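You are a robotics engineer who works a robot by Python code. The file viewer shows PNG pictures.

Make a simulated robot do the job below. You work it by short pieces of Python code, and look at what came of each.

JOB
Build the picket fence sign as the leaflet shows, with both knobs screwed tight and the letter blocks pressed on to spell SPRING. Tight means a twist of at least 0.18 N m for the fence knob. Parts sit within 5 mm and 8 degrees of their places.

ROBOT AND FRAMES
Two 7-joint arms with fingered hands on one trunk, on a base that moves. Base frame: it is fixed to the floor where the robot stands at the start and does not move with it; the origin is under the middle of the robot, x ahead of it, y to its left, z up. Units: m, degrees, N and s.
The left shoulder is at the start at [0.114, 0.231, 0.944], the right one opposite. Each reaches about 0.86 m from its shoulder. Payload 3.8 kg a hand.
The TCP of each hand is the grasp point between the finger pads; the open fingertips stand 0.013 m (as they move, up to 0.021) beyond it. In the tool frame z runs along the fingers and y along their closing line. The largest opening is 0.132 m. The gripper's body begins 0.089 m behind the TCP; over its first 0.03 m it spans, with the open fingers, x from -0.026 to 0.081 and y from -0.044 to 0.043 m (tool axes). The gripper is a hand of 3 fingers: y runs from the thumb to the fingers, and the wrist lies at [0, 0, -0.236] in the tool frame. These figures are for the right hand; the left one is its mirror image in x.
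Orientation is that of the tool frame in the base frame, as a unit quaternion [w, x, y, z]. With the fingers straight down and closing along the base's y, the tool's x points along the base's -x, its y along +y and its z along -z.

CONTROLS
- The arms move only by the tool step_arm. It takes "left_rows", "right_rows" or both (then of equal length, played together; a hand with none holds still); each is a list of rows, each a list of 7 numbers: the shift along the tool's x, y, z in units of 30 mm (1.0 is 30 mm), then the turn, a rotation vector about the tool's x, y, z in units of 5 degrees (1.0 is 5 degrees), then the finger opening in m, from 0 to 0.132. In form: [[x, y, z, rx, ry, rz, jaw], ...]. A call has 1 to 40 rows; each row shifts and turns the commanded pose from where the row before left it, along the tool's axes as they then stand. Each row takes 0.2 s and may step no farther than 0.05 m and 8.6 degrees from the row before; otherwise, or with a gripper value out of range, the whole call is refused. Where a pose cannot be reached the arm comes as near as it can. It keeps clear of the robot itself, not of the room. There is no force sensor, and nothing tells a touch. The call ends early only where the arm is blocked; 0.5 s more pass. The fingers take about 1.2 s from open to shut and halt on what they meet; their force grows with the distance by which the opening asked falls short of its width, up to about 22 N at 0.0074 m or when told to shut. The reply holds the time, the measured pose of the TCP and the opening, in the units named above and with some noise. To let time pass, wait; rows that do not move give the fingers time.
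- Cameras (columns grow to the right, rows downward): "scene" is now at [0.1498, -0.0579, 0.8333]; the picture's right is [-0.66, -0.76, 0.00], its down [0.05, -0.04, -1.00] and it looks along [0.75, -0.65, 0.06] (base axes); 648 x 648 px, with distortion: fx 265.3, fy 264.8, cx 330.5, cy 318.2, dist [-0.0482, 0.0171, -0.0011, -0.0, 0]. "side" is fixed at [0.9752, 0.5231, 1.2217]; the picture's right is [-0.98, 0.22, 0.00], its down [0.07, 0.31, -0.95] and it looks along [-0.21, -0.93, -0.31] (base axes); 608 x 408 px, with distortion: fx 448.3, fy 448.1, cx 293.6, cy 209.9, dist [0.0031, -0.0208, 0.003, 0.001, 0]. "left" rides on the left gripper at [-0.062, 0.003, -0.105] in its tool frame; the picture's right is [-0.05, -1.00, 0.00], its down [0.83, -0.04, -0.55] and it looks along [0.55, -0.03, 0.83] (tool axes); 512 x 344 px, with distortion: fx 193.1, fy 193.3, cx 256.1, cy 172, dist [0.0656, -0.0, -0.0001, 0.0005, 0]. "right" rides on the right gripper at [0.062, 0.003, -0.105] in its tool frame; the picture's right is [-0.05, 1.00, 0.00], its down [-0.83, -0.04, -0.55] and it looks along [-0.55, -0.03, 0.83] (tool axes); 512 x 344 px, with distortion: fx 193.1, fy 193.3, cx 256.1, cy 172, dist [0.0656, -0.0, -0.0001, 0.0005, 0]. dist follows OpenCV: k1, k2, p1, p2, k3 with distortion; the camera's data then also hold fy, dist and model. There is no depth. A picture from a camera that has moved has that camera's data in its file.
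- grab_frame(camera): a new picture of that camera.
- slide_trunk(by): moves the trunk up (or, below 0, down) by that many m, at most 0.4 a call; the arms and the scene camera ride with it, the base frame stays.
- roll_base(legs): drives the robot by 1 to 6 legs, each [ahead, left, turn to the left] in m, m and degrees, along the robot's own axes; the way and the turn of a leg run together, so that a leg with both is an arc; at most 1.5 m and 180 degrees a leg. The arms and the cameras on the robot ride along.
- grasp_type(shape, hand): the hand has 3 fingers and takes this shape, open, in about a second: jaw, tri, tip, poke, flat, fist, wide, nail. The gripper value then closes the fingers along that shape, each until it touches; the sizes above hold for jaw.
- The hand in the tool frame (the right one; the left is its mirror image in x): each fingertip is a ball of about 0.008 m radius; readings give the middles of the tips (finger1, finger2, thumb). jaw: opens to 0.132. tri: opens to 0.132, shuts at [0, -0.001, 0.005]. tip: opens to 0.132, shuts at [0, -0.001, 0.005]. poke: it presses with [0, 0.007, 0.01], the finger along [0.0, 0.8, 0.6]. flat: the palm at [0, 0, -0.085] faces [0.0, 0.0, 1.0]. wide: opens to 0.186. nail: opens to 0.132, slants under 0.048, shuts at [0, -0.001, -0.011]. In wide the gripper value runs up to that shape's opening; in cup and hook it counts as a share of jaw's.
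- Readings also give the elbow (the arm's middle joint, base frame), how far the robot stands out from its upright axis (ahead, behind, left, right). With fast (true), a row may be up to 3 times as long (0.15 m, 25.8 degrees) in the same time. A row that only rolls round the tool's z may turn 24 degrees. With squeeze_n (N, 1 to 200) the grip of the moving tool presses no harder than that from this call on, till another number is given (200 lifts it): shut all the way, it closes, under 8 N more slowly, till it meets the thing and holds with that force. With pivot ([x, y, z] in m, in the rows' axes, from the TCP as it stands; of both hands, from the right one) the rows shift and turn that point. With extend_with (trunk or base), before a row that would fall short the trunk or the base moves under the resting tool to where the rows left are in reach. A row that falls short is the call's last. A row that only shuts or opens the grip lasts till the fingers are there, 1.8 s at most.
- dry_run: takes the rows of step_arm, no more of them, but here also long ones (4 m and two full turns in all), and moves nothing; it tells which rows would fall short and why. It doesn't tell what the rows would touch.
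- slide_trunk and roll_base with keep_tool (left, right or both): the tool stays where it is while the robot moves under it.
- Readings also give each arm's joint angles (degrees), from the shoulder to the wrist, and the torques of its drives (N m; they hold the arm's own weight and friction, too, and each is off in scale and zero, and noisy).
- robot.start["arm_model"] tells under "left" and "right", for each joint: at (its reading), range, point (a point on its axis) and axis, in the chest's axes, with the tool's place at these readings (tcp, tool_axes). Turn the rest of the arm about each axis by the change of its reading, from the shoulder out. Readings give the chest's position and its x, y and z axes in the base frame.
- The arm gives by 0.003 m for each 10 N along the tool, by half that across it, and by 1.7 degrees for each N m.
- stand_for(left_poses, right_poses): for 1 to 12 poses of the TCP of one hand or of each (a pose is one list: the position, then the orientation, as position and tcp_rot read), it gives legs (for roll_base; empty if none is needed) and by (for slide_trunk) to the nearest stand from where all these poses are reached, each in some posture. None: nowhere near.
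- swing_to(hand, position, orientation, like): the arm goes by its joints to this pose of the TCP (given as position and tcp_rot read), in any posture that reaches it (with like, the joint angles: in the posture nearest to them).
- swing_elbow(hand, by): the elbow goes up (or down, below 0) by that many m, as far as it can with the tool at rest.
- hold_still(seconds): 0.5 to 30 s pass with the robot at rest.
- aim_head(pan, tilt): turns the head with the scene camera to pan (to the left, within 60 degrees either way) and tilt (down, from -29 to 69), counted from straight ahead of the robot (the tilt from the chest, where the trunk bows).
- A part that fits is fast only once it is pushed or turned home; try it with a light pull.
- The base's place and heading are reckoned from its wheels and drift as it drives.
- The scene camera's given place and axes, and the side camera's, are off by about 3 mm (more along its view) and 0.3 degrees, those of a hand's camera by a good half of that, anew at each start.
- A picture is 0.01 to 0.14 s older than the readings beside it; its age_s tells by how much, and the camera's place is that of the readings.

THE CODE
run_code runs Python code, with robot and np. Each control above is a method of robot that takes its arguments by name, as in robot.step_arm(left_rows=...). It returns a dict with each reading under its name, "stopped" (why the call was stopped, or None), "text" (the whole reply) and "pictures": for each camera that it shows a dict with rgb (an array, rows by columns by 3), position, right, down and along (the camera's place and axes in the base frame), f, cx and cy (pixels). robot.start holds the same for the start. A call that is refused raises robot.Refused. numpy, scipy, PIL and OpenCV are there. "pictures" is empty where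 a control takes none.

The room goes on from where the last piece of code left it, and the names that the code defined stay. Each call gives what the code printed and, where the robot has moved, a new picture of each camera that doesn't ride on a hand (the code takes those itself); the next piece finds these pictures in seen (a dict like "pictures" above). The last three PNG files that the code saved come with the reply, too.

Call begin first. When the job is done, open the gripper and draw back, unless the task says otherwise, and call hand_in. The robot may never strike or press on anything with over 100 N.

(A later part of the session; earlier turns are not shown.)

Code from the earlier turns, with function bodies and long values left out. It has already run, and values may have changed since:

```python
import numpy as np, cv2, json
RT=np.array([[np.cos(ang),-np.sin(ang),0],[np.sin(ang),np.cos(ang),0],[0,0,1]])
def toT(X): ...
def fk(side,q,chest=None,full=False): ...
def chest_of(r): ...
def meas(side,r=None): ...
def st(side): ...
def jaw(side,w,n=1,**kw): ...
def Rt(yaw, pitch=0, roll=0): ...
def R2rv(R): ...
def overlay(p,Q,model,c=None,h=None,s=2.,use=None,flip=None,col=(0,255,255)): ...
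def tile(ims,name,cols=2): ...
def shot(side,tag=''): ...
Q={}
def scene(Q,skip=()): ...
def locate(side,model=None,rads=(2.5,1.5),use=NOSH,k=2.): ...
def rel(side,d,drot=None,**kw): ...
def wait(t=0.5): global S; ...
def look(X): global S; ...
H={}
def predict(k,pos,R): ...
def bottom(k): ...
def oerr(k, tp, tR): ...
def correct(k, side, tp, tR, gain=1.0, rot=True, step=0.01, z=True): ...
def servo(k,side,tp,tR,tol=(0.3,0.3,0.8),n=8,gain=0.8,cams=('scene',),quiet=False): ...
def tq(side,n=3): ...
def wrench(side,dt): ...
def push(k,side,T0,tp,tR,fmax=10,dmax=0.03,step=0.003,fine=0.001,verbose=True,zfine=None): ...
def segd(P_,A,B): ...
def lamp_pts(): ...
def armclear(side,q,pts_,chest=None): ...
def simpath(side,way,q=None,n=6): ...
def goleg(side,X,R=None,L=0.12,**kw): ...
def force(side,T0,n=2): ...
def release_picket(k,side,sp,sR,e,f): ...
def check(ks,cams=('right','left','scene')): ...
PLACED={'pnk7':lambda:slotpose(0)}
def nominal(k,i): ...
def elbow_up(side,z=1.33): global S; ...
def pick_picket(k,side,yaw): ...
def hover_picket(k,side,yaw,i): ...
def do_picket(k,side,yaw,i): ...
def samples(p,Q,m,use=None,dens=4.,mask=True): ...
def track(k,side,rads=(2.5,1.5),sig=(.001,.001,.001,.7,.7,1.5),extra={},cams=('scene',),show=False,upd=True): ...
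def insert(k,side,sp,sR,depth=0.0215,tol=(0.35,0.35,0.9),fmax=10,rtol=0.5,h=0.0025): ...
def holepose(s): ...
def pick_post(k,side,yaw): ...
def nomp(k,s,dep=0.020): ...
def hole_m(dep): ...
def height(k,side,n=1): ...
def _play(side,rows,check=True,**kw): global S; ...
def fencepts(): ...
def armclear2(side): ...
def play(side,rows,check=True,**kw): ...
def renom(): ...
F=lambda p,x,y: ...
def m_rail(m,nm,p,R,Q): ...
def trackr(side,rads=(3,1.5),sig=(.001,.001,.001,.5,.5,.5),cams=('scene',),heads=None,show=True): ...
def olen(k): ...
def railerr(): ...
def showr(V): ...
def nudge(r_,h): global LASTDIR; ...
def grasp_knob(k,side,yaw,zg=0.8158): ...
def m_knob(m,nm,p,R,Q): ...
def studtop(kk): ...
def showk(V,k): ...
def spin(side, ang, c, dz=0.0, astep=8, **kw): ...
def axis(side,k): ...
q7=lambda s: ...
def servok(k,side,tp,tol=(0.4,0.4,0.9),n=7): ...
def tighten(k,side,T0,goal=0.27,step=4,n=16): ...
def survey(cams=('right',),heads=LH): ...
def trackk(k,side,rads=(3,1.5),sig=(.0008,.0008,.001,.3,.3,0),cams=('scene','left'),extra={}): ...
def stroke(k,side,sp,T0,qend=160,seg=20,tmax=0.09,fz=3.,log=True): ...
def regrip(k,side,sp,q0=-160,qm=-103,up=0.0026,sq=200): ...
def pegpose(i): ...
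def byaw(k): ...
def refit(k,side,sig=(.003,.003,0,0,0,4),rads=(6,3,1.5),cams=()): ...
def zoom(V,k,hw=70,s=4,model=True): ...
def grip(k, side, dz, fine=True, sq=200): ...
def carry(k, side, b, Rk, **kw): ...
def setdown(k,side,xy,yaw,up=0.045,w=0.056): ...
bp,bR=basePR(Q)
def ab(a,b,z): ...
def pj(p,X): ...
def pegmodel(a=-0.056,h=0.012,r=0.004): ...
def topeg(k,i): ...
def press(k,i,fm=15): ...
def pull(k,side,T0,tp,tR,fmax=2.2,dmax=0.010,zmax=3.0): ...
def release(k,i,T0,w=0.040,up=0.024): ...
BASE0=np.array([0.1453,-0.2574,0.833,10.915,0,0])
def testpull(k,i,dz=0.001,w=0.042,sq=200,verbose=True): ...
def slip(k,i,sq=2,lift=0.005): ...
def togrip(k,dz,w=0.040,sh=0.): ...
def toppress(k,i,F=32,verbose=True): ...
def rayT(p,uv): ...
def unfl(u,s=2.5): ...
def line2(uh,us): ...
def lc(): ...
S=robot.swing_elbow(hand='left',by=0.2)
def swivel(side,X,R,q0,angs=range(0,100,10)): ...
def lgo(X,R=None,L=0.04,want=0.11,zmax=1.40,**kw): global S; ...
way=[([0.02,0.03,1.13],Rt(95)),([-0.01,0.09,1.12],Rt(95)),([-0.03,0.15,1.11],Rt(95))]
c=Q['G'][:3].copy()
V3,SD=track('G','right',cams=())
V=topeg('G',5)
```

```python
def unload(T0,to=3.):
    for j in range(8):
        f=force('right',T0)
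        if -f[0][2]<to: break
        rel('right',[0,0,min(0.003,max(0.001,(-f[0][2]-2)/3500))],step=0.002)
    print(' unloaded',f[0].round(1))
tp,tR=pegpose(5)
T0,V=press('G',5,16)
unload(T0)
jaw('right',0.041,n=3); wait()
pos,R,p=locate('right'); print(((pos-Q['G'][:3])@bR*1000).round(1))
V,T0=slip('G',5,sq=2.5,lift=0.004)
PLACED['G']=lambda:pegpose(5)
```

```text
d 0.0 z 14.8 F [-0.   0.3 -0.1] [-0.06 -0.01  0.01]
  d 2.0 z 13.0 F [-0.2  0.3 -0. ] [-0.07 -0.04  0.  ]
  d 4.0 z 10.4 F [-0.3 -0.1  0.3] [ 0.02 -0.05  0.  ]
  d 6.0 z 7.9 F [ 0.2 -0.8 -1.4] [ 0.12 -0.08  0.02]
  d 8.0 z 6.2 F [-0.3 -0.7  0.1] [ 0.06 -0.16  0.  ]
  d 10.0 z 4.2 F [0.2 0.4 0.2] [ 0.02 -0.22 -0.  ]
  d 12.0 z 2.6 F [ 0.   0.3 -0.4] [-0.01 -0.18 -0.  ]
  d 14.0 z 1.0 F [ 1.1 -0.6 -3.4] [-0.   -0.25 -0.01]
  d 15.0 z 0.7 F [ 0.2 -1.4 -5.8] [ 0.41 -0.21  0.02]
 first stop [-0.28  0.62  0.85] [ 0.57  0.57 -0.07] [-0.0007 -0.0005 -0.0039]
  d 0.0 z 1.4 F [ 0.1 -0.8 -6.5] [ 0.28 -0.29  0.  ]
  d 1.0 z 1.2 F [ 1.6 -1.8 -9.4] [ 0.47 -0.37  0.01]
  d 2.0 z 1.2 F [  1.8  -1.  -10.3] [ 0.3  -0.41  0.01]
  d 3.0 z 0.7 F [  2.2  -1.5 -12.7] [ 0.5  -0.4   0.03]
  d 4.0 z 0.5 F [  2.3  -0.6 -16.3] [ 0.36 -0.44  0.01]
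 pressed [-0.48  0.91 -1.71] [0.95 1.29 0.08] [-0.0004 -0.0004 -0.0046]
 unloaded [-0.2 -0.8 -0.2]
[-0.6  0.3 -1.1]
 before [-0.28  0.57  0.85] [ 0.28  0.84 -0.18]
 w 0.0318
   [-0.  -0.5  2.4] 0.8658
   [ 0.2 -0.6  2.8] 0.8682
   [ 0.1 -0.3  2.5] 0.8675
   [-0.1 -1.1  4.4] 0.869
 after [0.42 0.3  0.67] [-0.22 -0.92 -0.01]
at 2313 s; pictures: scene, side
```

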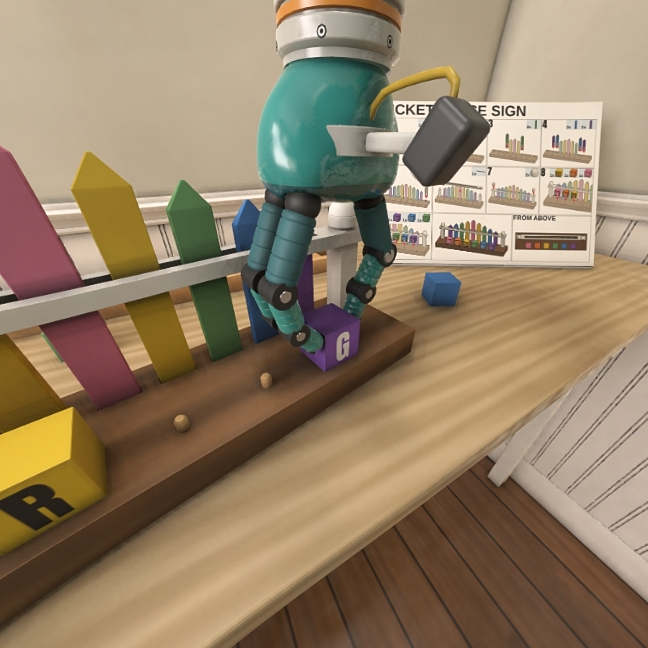

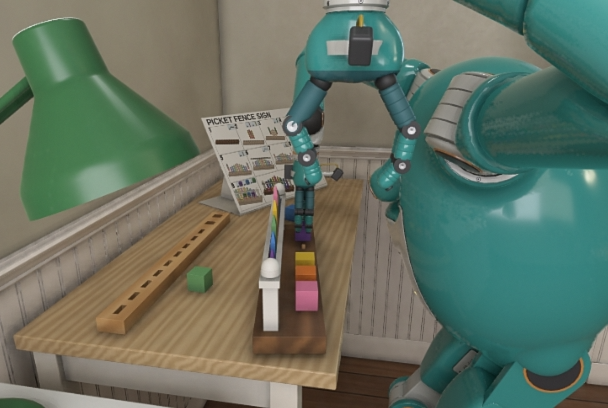

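```python
jaw('right',0.041,n=3,squeeze_n=200); rel('right',[0,0,0.03],step=0.005)
goleg('right',ab(-0.066,-0.17,0.92),Rt(10.9),jaw=0.056); wait()
V=check(['G'],cams=('right','scene')); Q['base']=BASE0.copy(); Q['base'][:3]=bp
c=Q['N'][:3].copy(); look(c)
goleg('right',[0.14,-0.60,0.92]); goleg('right',[c[0],c[1],0.882],Rt(byaw('N')),astep=8); wait(); st('right')
V2=grip('N','right',0.002,fine=False)
rel('right',[0,0,0.02],step=0.008); wait(); V3,SD=track('N','right'); print(H['N'][0].round(4), R2rv(H['N'][1]@np.diag([-1,1,-1])).round(2))
goleg('right',[0.17,-0.62,0.92],step=0.02); goleg('right',[0.135,-0.605,0.925],Rt(10.9),astep=8)
goleg('right',ab(-0.066,-0.17,0.925))
V=topeg('N',4)
tile([overlay(V[0],Q,scene,None,None,2),overlay(V[1],Q,scene,Q['N'][:3]-[0,0,0.02],(100,70),5)],'a.png',1)
```

```text
base shift mm [-0.35  0.29] deg 0.07
  G [0.1 0.3 0.7] [ 0.33 -0.22 -0.07]
right T [ 0.1825 -0.6287  0.8825] err mm [ 1.6 -1.6  0.5] deg [ 0.08  0.08 -0.17] w 0.0553 q [124.8, 96.0, -118.1, 122.5, 97.2, -65.7, -108.5] elb [-0.02 -0.8   1.24]
 refit N moved [0.2 0.1 0. ] [ 0.   0.  -0.4] | rel tool mm [-0.9  1.4 45.4] yaw 64.8
 refit N moved [ 0.4 -0.   0. ] [0.  0.  0.4] | rel tool mm [ 0.4 -1.  14.9] yaw 65.1
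 F before grip [-0.6 -0.2 -0.4]
 width 0.0316
 refit N moved [-0.7 -0.8  0.8] [ 1.1 -3.2  1. ] | rel tool mm [ 1.1  0.7 -3.4] yaw 66.1
[ 0.0013  0.0007 -0.0038] [ 0.51 -2.6  -1.79]
(array([-8.3083, -1.3645, 51.2157]), array([0.2402, 0.6738, 0.1964]))
(array([-1.531 , -0.9225, 34.0719]), array([-0.4199,  1.6905, -0.3825]))
True (array([ 0.3037,  0.4176, 12.2112]), array([-0.0222, -0.3406, -0.4554]))
right T [ 0.1066 -0.3572  0.8771] err mm [ 0.5 -2.7 -0.9] deg [-0.2  -0.34 -0.15] w 0.0317 q [130.3, 50.4, -108.7, 131.8, 95.6, -57.0, 3.4] elb [ 0.13 -0.61  1.27]
at 2346 s; pictures: scene, side, a.png
```

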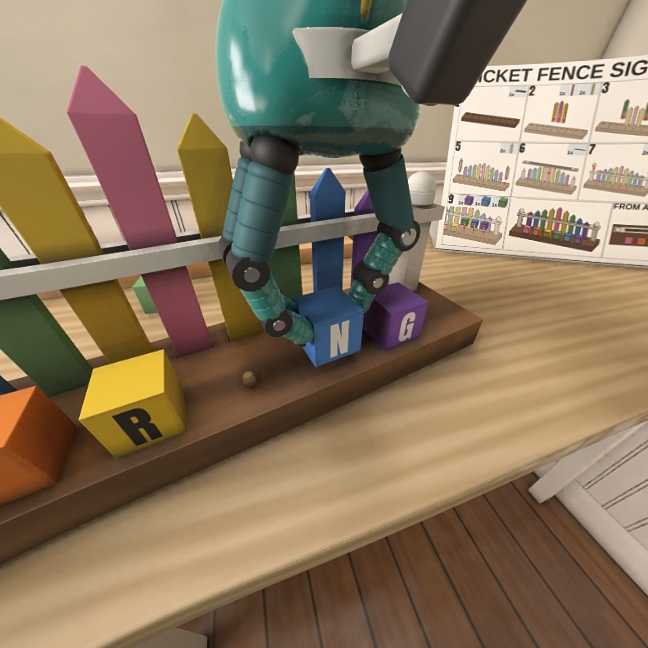

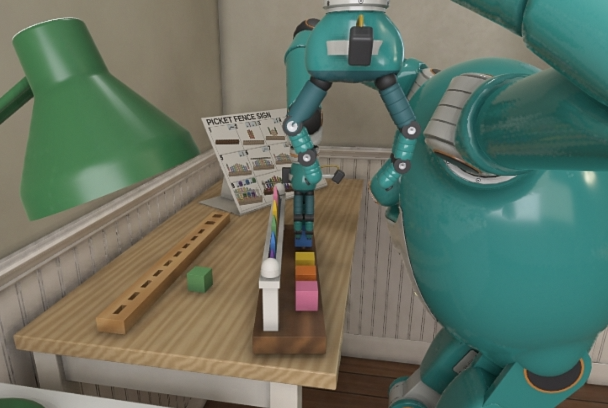

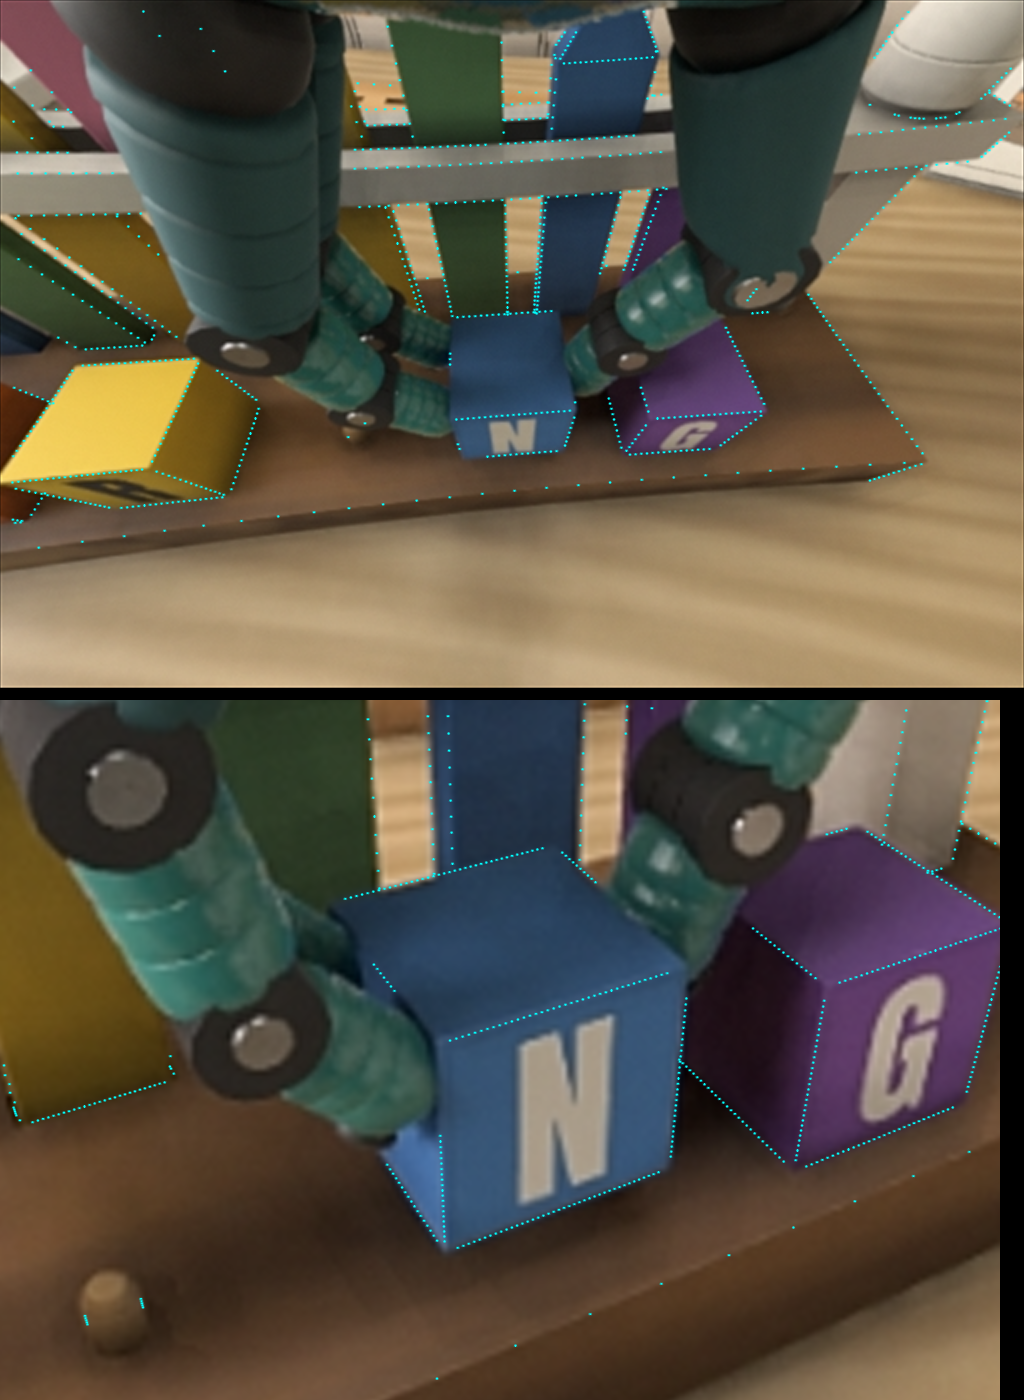

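```python
tp,tR=pegpose(4)
T0,V=press('N',4,16)
unload(T0)
jaw('right',0.040,n=3); wait()
pos,R,p=locate('right'); print(((pos-Q['N'][:3])@bR*1000).round(1))
V,T0=slip('N',4,sq=2.5,lift=0.004)
PLACED['N']=lambda:pegpose(4)
```

```text
d 0.0 z 12.2 F [-0.1  0.1 -0.1] [-0.04 -0.01  0.  ]
  d 2.0 z 10.7 F [-0.1  0.7 -0.7] [-0.15 -0.02 -0.  ]
  d 4.0 z 7.3 F [-0.1 -0.9 -0.1] [ 0.17 -0.02  0.  ]
  d 6.0 z 6.6 F [-0.3 -0.2 -0.3] [ 0.   -0.07  0.01]
  d 8.0 z 5.6 F [-0.3 -0.5 -0.3] [ 0.07 -0.08 -0.  ]
  d 10.0 z 3.3 F [-0.6 -0.5 -0.1] [ 0.08 -0.11 -0.  ]
  d 12.0 z 0.3 F [-0.5  0.1 -0.8] [-0.08 -0.47 -0.03]
  d 13.0 z 1.3 F [ 1.1 -0.9 -4.1] [ 0.07 -0.23 -0.02]
  d 14.0 z 1.1 F [ 2.1 -2.  -7. ] [ 0.43 -0.24 -0.  ]
 first stop [0.33 0.27 0.74] [-0.07 -0.92 -0.24] [-0.0002  0.0001 -0.0037]
  d 0.0 z 1.3 F [ 2.3 -1.3 -7.8] [ 0.29 -0.24 -0.  ]
  d 1.0 z 1.1 F [ 0.8 -0.7 -9.9] [ 0.29 -0.13 -0.  ]
  d 2.0 z 0.8 F [  2.3  -1.  -13.6] [ 0.42 -0.27 -0.01]
  d 3.0 z 0.8 F [  2.5  -0.4 -14.1] [ 0.29 -0.27 -0.01]
  d 4.0 z 0.6 F [  2.7  -0.5 -16.9] [ 0.38 -0.26 -0.01]
 pressed [0.55 0.22 0.57] [-0.08 -1.16 -0.07] [-0.0003 -0.0001 -0.0041]
 unloaded [ 2.4 -1.3 -2.4]
[ 0.6 -0.5 -3.4]
 before [0.49 0.19 0.6 ] [-0.04 -1.07 -0.46]
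 w 0.0348
   [ 0.2 -1.5  2.3] 0.866
   [ 0.3 -1.4  2.2] 0.8671
   [ 0.1 -0.5  1.6] 0.8691
   [ 0.3 -0.9  2.3] 0.8696
 after [0.59 0.17 0.59] [-0.16 -1.29 -0.13]
at 2375 s; pictures: scene, side
```

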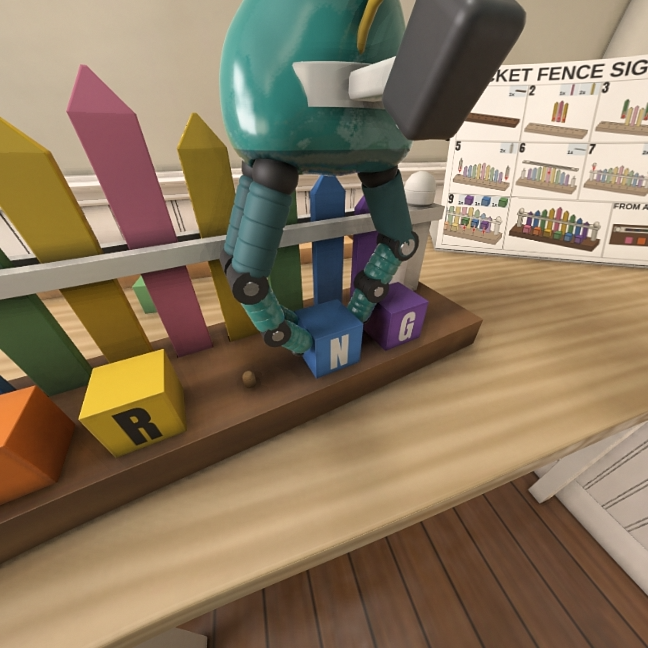

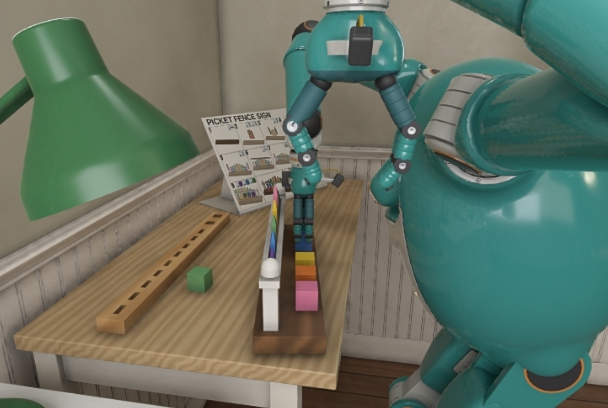

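```python
jaw('right',0.040,n=3,squeeze_n=200); rel('right',[0,0,-0.002]); wait()
pos,R,p=locate('right'); print(((pos-Q['N'][:3])@bR*1000).round(1))
V,T0=slip('N',4,sq=4,lift=0.004)
```

```text
[ 0.5  0.3 -1.5]
 before [0.41 0.24 0.67] [-0.06 -1.08 -0.32]
 w 0.0337
   [0.1 0.8 1.4] 0.8678
   [ 0.2 -0.2  2.6] 0.8681
   [0.2 0.5 2.1] 0.8707
   [0.4 0.6 3.1] 0.8713
 after [0.27 0.21 0.61] [-0.12 -0.81 -0.4 ]
at 2384 s; pictures: scene, side
```

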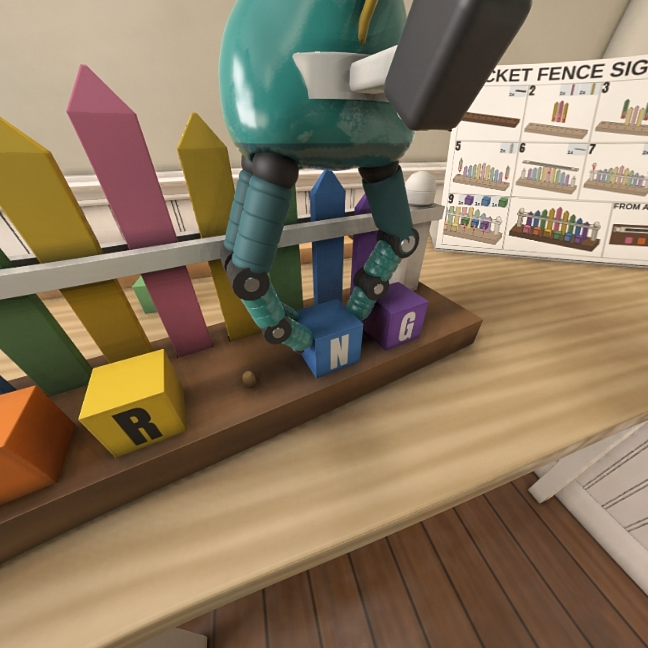

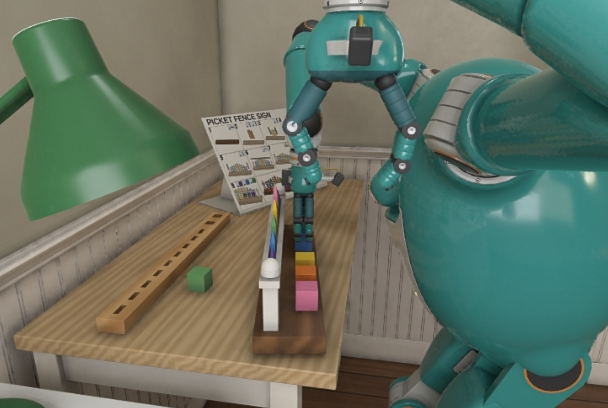

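```python
jaw('right',0.040,n=3,squeeze_n=200); rel('right',[0,0,0.03],step=0.005)
goleg('right',ab(-0.066,-0.12,0.925),Rt(10.9),jaw=0.056); wait()
V=check(['G','N'],cams=('right','scene')); Q['base']=BASE0.copy(); Q['base'][:3]=bp
c=Q['I'][:3].copy(); look([0.28,-0.22,0.9])
goleg('right',ab(-0.068,-0.14,1.07)); goleg('right',[0.28,-0.30,1.07]); goleg('right',[c[0]+0.003,c[1],1.0],Rt(byaw('I')),astep=8)
goleg('right',[c[0],c[1],0.882],step=0.02); wait(); st('right')
V2=grip('I','right',0.0005,fine=False)
rel('right',[0,0,0.015],step=0.006); wait(); V3,SD=track('I','right',cams=()); print(H['I'][0].round(4), R2rv(H['I'][1]@np.diag([-1,1,-1])).round(2),S['right_gripper_width'])
tile([overlay(V3[0],Q,scene,None,None,2)],'a.png',1)
```

```text
base shift mm [-0.07 -0.15] deg 0.07
  G [ 0.4 -0.1  0.9] [-0.37 -0.24 -0.35]
  N [0.2 0.1 0.9] [ 0.29 -0.05 -0.55]
right T [ 0.2841 -0.2022  0.8813] err mm [-0.2 -1.2 -0.7] deg [ 0.09 -0.07 -0.03] w 0.0548 q [119.9, 21.7, -95.5, 70.6, 107.2, -73.8, -104.0] elb [ 0.16 -0.47  1.19]
 refit I moved [0.1 0.1 0. ] [0. 0. 0.] | rel tool mm [-1.5 -0.4 44.6] yaw 85.3
 refit I moved [0.  0.1 0. ] [ 0.   0.  -0.1] | rel tool mm [ 0.2  0.9 17.7] yaw 85.2
 F before grip [-1.1 -0.5  0.2]
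 width 0.0304
 refit I moved [ 1.   0.5 -0.3] [-1.   0.   0.8] | rel tool mm [ 0.2 -0.3 -1.4] yaw 86.0
[ 0.0001 -0.0003 -0.0014] [ 0.63  0.75 -0.67] 0.0304
at 2406 s; pictures: scene, side, a.png
```

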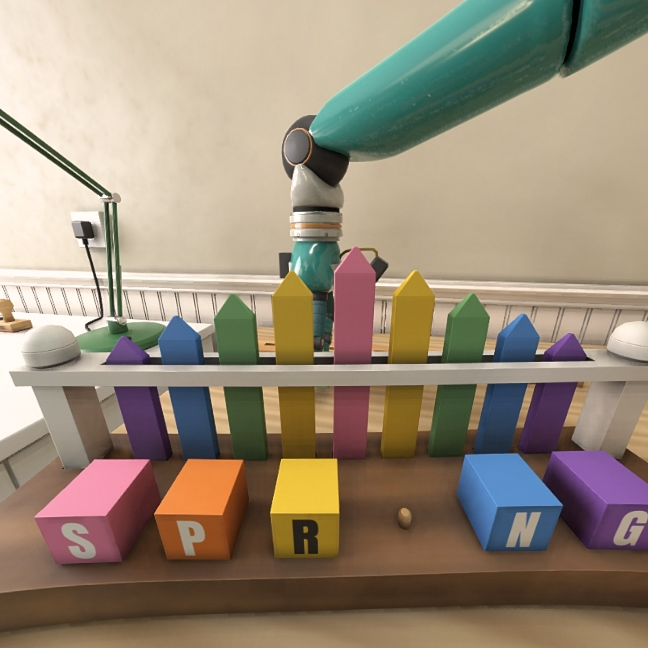

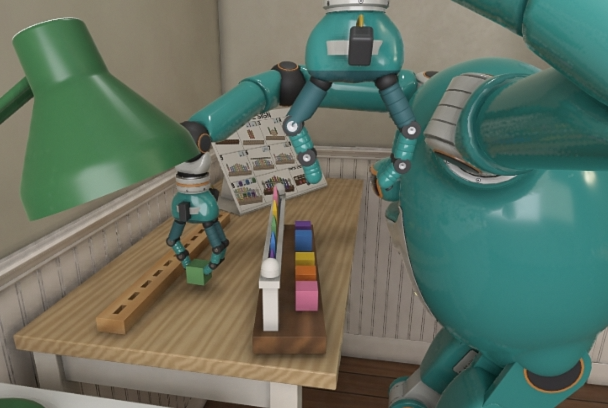

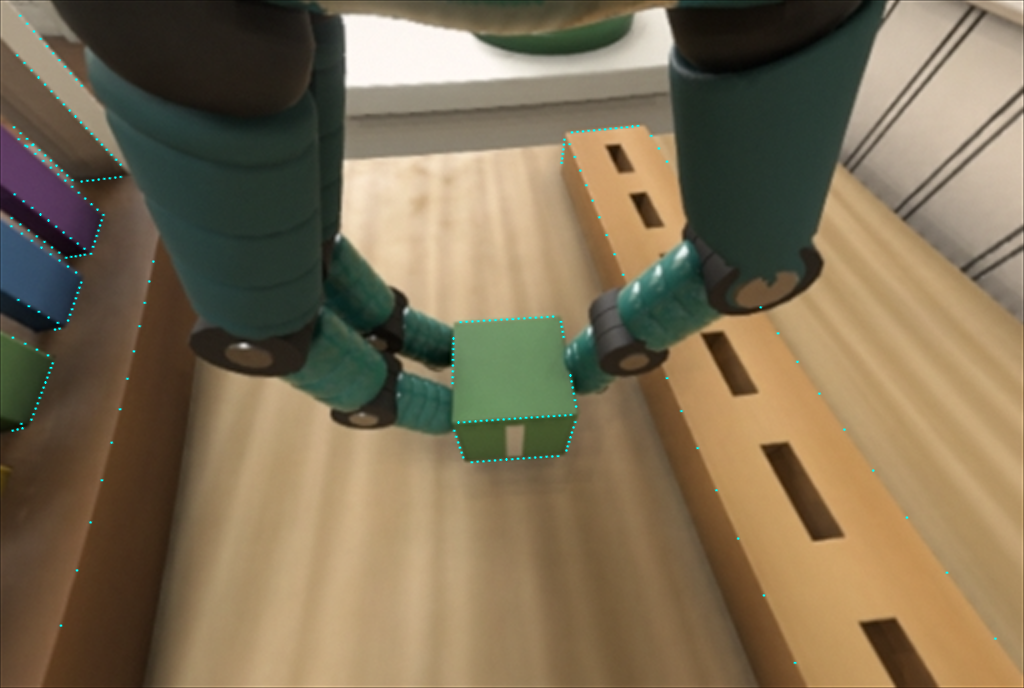

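```python
goleg('right',[0.29,-0.205,0.97],step=0.02); goleg('right',[0.285,-0.28,1.09],Rt(10.9),astep=8); goleg('right',[0.15,-0.39,1.11]); wait()
look([0.15,-0.39,1.0]); pu=shot('scene'); predict('I',toT(meas('right')[0]),RT.T@meas('right')[1])
im0=overlay(pu,Q,None,Q['I'][:3]-[0,0,0.02],(64,50),6)
goleg('right',ab(-0.07,-0.14,1.08)); goleg('right',ab(-0.067,-0.14,0.93),step=0.02)
V=topeg('I',3)
tile([im0,overlay(V[1],Q,scene,Q['I'][:3]-[0,0,0.02],(110,70),4)],'a.png',1)
```

```text
(array([-7.3161, -1.5206, 52.4594]), array([ 0.3264, -0.7113,  0.6308]))
(array([-2.6995,  0.863 , 34.7423]), array([ 0.0902, -0.0449,  0.1023]))
True (array([ 0.4315, -0.4387, 13.2254]), array([ 0.0776, -0.0348, -0.3305]))
right T [ 0.0976 -0.2973  0.8795] err mm [ 2.3 -0.6 -0.3] deg [0.14 0.12 0.15] w 0.0304 q [131.4, 39.4, -105.3, 125.9, 98.6, -57.0, 7.9] elb [ 0.14 -0.55  1.27]
at 2427 s; pictures: scene, side, a.png
```

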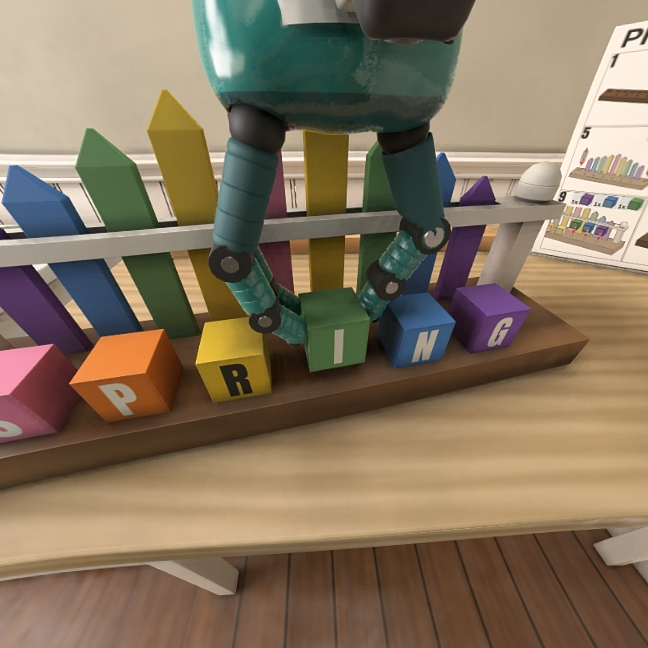

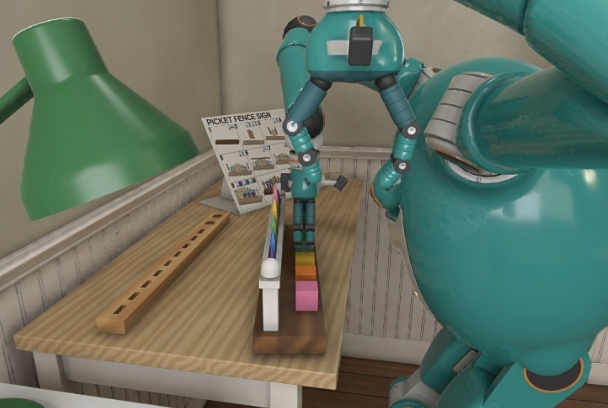

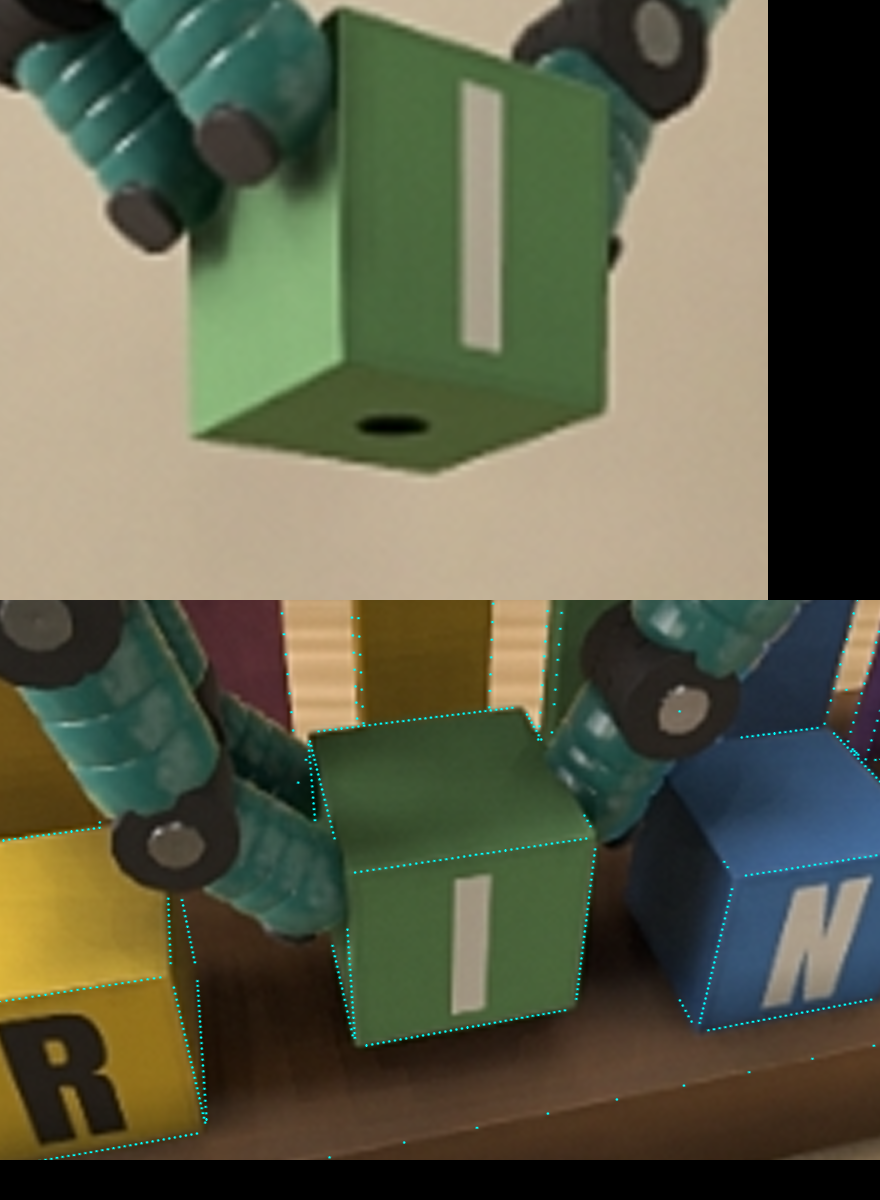

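```python
tp,tR=pegpose(3); T0=tq('right',3)
f=push('I','right',T0,tp,tR,fmax=3.5,dmax=0.018,step=0.002,fine=0.001,zfine=4)
V,SD=track('I','right'); e=oerr('I',tp,tR); print(' first stop',e[0].round(2),e[1].round(2),H['I'][0])
tile([overlay(V[0],Q,None,Q['I'][:3],(110,60),5),overlay(V[1],Q,None,Q['I'][:3]-[0,0,0.01],(110,70),5)],'a.png',1)
```

```text
d 0.0 z 13.4 F [-0.1  0.1 -0.1] [-0.02 -0.02 -0.01]
  d 2.0 z 10.1 F [-0.3 -0.1  0.2] [ 0.01 -0.05 -0.01]
  d 4.0 z 9.5 F [-0.3  0.3 -0.2] [-0.06 -0.07 -0.01]
  d 6.0 z 6.0 F [-0.2 -0.4 -0.2] [ 0.04 -0.04 -0.  ]
  d 8.0 z 5.0 F [-0.4  0.2 -0.6] [-0.08 -0.11 -0.01]
  d 10.0 z 4.5 F [ 0.5 -0.1 -0.9] [ 0.02 -0.1   0.  ]
  d 12.0 z 1.1 F [-0.2 -0.3 -0.3] [ 0.08 -0.2  -0.01]
  d 13.0 z 0.5 F [-0.2  0.3 -1.5] [-0.05 -0.22 -0.01]
  d 14.0 z 0.3 F [ 0.6 -1.1 -6. ] [ 0.37 -0.16 -0.  ]
 first stop [0.   0.09 0.68] [-0.17 -0.21 -0.23] [ 0.0006 -0.0002 -0.0027]
at 2439 s; pictures: scene, side, a.png
```

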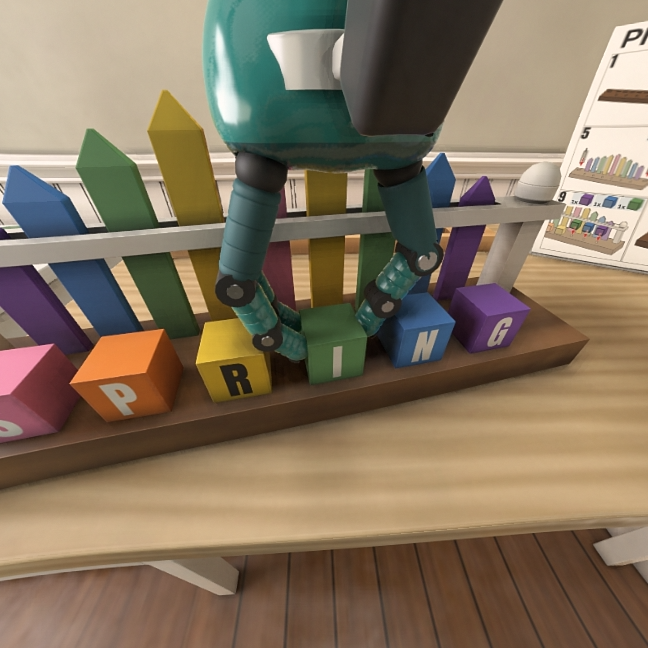

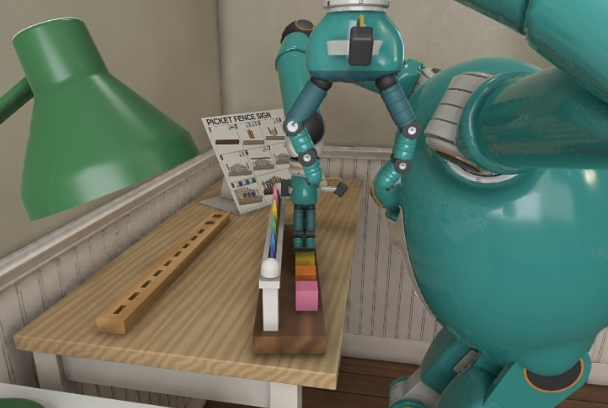

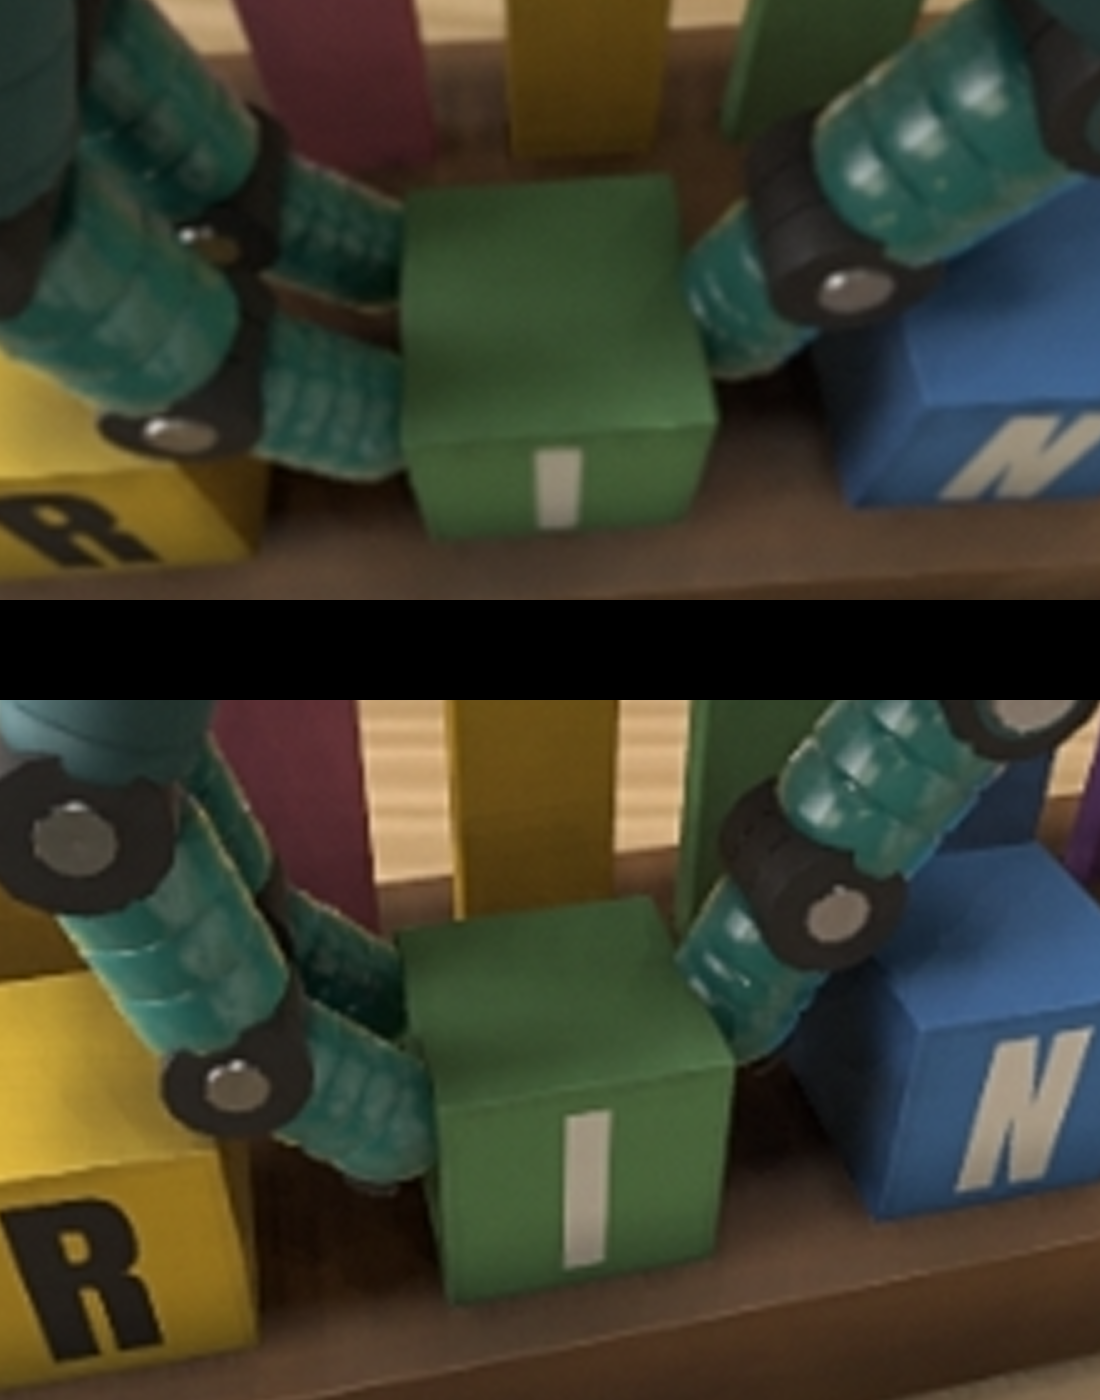

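```python
unload(T0,1.5)
jaw('right',0.0375,n=3); rel('right',[0,0,0.006],step=0.002); jaw('right',0.041,n=2); rel('right',[0,0,0.018],step=0.005); wait()
Vp=toppress('I',3,28)
PLACED['I']=lambda:pegpose(3)
togrip('I',-0.0005,w=0.040)
V,T0=slip('I',3,sq=3,lift=0.004)
tile([overlay(Vp[0],Q,None,Q['I'][:3],(110,70),4),overlay(V[1],Q,scene,Q['I'][:3]-[0,0,0.01],(110,70),4)],'a.png',1)
```

```text
unloaded [-0.3  0.1 -1.4]
  d 0.0 tcp-top 16.9 [-0.4 -0.7] [-0.  0. -0.] [-0.01  0.01  0.  ]
  d 2.0 tcp-top 15.2 [-0.7 -0. ] [-0.2  0.3 -0.3] [-0.07 -0.05  0.01]
  d 4.0 tcp-top 14.5 [-0.2 -1.8] [-0.5  0.3 -0.2] [-0.07 -0.12 -0.  ]
  d 6.0 tcp-top 11.0 [ 0.5 -0.4] [-0.2 -0.9 -2.7] [ 0.15 -0.04 -0.01]
  d 8.0 tcp-top 10.8 [ 0.4 -0.1] [ 0.1 -0.2 -9.9] [0.18 0.   0.01]
  d 10.0 tcp-top 10.8 [ 0.4 -0.2] [  0.2  -1.9 -13. ] [ 0.36  0.08 -0.  ]
  d 12.0 tcp-top 10.7 [ 0.4 -0. ] [ -1.6   1.2 -18.9] [ 0.07  0.05 -0.02]
  d 14.0 tcp-top 10.5 [0.5 0.1] [  0.4   1.7 -25.4] [ 0.25 -0.05 -0.  ]
  d 15.0 tcp-top 12.3 [-0.1 -0.6] [  0.7   2.6 -28.8] [ 0.13 -0.04 -0.  ]
 top press [  0.7   2.7 -28.9]
 at grip height [-1.  -0.7  0.2] [-0.1  0.1  0.2]
 before [0.18 0.14 0.66] [ 0.09 -0.44 -0.22]
 w 0.0321
   [ 0.4 -1.   2.5] 0.8688
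   [ 0.6 -1.9  3.6] 0.8716
   [ 0.4 -1.2  3. ] 0.8738
   [ 0.5 -1.6  2.3] 0.8741
 after [0.06 0.16 0.75] [ 0.09 -0.26 -0.37]
at 2477 s; pictures: scene, side, a.png
```

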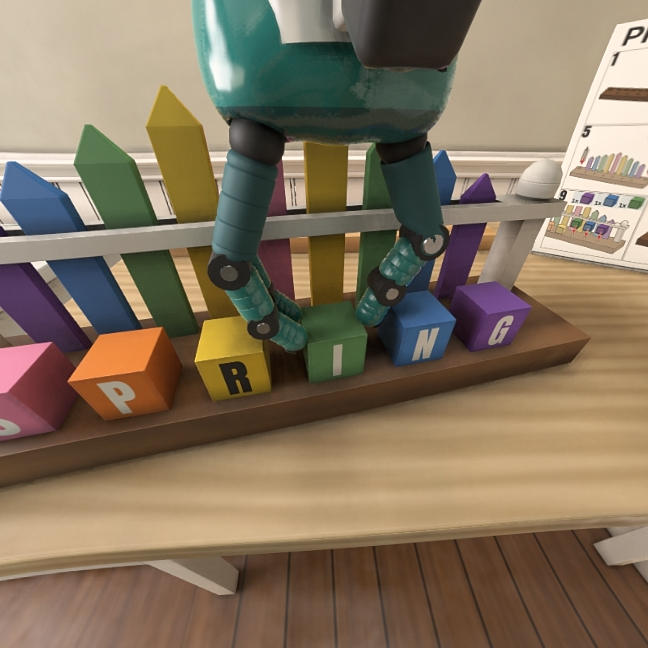

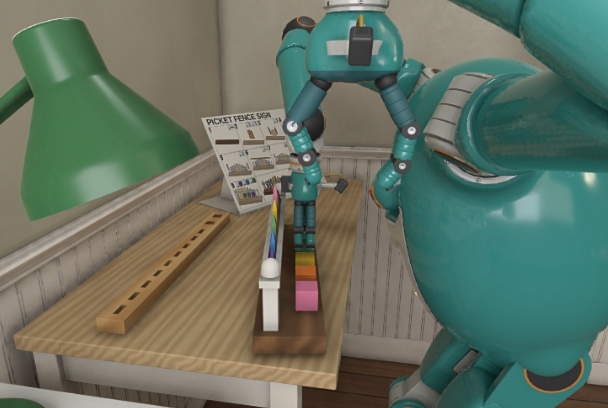

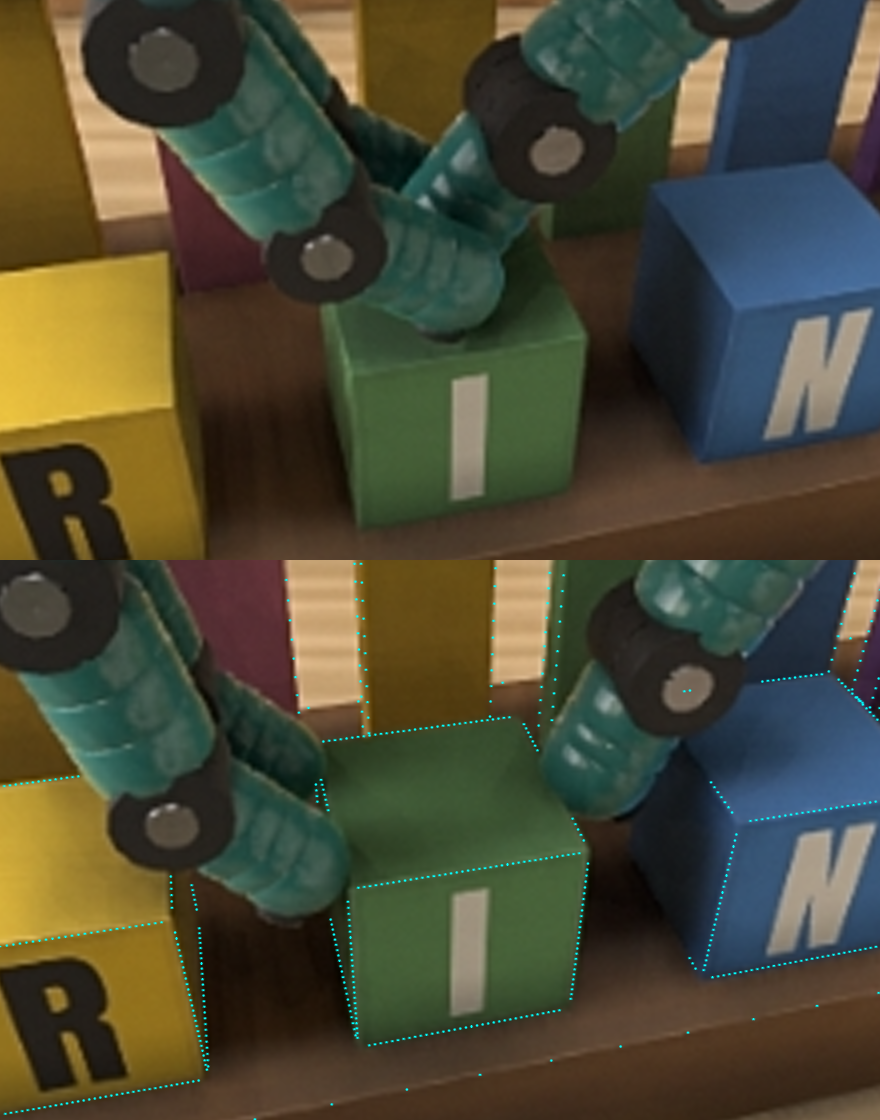

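```python
jaw('right',0.040,n=3,squeeze_n=200); rel('right',[0,0,0.03],step=0.005)
goleg('right',ab(-0.068,-0.10,0.93),Rt(10.9)); goleg('right',ab(-0.068,-0.14,1.06)); wait()
import types,linecache
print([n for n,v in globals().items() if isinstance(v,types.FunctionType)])
ks=[k_ for k_ in linecache.cache if k_.startswith('code')]; print(len(ks))
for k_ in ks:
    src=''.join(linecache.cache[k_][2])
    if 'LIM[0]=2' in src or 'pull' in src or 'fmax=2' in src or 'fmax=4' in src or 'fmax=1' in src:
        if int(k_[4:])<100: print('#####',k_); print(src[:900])
```

```text
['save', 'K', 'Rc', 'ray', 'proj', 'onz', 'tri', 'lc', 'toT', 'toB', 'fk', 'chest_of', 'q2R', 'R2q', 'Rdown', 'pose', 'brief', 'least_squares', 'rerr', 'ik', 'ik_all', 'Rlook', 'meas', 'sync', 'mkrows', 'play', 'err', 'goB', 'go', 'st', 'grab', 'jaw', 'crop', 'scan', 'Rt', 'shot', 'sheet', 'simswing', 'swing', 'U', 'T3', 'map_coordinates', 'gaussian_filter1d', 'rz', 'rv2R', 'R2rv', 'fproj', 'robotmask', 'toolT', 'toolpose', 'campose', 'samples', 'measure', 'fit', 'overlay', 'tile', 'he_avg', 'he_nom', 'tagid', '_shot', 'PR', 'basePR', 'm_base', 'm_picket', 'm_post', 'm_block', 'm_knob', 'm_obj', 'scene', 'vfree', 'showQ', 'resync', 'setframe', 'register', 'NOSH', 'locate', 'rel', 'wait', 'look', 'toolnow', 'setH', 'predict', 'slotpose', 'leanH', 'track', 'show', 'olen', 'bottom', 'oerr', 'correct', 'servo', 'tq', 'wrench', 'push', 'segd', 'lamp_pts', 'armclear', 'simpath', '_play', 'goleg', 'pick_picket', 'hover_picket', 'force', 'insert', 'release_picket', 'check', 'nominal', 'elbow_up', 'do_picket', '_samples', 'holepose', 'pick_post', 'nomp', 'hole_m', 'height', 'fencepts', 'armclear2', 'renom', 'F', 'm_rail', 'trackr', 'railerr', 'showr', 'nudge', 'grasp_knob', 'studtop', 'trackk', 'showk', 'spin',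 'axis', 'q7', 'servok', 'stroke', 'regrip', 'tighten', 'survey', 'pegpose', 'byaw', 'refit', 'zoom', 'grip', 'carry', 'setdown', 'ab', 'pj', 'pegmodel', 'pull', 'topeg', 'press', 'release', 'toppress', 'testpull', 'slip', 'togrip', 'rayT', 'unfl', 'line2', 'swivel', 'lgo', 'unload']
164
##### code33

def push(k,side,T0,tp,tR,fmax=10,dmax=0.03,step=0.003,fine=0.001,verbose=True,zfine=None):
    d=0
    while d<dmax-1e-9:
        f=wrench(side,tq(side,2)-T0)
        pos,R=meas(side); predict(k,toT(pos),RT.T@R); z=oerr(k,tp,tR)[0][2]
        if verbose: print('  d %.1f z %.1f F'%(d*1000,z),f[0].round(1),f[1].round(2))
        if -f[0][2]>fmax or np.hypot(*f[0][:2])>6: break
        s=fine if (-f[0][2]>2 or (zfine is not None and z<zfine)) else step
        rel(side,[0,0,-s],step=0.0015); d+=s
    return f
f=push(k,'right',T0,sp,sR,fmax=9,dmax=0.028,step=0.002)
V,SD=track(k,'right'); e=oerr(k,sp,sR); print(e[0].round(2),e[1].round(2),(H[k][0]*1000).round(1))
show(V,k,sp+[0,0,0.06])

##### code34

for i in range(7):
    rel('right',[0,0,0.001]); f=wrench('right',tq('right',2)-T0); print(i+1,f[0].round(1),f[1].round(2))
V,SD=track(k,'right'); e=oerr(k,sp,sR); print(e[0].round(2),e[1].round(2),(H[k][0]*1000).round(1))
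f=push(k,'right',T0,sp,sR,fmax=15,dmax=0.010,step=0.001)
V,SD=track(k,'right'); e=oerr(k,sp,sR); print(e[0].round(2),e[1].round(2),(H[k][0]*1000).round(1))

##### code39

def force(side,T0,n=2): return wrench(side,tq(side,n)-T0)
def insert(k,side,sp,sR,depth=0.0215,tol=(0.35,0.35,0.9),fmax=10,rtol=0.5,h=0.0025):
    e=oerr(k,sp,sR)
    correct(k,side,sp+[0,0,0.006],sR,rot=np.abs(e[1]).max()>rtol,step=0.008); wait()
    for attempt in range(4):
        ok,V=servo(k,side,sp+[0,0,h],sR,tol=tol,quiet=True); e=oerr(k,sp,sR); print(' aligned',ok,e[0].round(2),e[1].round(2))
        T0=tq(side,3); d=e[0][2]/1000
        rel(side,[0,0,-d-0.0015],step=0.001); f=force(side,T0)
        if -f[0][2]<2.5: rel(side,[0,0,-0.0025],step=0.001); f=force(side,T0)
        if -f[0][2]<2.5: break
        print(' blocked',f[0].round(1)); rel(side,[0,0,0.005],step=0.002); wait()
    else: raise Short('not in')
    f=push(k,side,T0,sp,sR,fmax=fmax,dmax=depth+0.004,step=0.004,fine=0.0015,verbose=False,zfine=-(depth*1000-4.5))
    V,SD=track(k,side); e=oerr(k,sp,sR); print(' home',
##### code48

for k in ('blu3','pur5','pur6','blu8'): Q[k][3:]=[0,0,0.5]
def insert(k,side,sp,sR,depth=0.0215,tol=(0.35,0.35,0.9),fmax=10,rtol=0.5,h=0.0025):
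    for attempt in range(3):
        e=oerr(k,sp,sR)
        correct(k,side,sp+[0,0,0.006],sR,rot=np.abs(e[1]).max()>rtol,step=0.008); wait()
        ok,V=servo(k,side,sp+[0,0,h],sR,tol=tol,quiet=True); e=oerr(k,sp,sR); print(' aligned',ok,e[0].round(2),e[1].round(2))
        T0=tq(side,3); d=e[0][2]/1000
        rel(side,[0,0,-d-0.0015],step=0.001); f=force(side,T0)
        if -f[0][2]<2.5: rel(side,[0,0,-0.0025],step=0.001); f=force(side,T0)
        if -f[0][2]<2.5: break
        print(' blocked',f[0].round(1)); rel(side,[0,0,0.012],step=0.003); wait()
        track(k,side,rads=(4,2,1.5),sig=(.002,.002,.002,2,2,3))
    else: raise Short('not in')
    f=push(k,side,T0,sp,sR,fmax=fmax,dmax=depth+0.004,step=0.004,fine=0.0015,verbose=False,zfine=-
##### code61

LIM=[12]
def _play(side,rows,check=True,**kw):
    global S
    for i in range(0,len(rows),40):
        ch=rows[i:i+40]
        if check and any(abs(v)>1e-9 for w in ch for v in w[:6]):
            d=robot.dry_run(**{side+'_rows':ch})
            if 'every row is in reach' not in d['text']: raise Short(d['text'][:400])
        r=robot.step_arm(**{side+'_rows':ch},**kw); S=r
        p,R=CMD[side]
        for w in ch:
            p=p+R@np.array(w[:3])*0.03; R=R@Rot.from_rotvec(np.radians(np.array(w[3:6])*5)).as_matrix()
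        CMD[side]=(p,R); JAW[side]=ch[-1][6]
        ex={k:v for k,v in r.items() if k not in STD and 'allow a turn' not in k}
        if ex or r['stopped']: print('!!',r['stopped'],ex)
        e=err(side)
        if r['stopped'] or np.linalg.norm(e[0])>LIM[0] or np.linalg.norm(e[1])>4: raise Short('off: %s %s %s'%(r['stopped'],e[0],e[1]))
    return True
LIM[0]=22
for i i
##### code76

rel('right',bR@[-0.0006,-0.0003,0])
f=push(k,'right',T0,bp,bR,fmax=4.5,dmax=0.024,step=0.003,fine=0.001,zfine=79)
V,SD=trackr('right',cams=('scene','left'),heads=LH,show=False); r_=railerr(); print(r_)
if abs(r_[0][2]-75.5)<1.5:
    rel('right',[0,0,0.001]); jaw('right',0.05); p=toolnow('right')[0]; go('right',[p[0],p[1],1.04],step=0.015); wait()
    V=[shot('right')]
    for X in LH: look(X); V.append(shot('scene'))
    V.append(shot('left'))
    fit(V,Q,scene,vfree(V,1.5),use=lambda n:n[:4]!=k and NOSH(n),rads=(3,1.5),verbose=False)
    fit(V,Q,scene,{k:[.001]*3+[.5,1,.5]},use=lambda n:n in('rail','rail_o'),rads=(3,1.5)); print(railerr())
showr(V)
at 2484 s; pictures: scene, side
```

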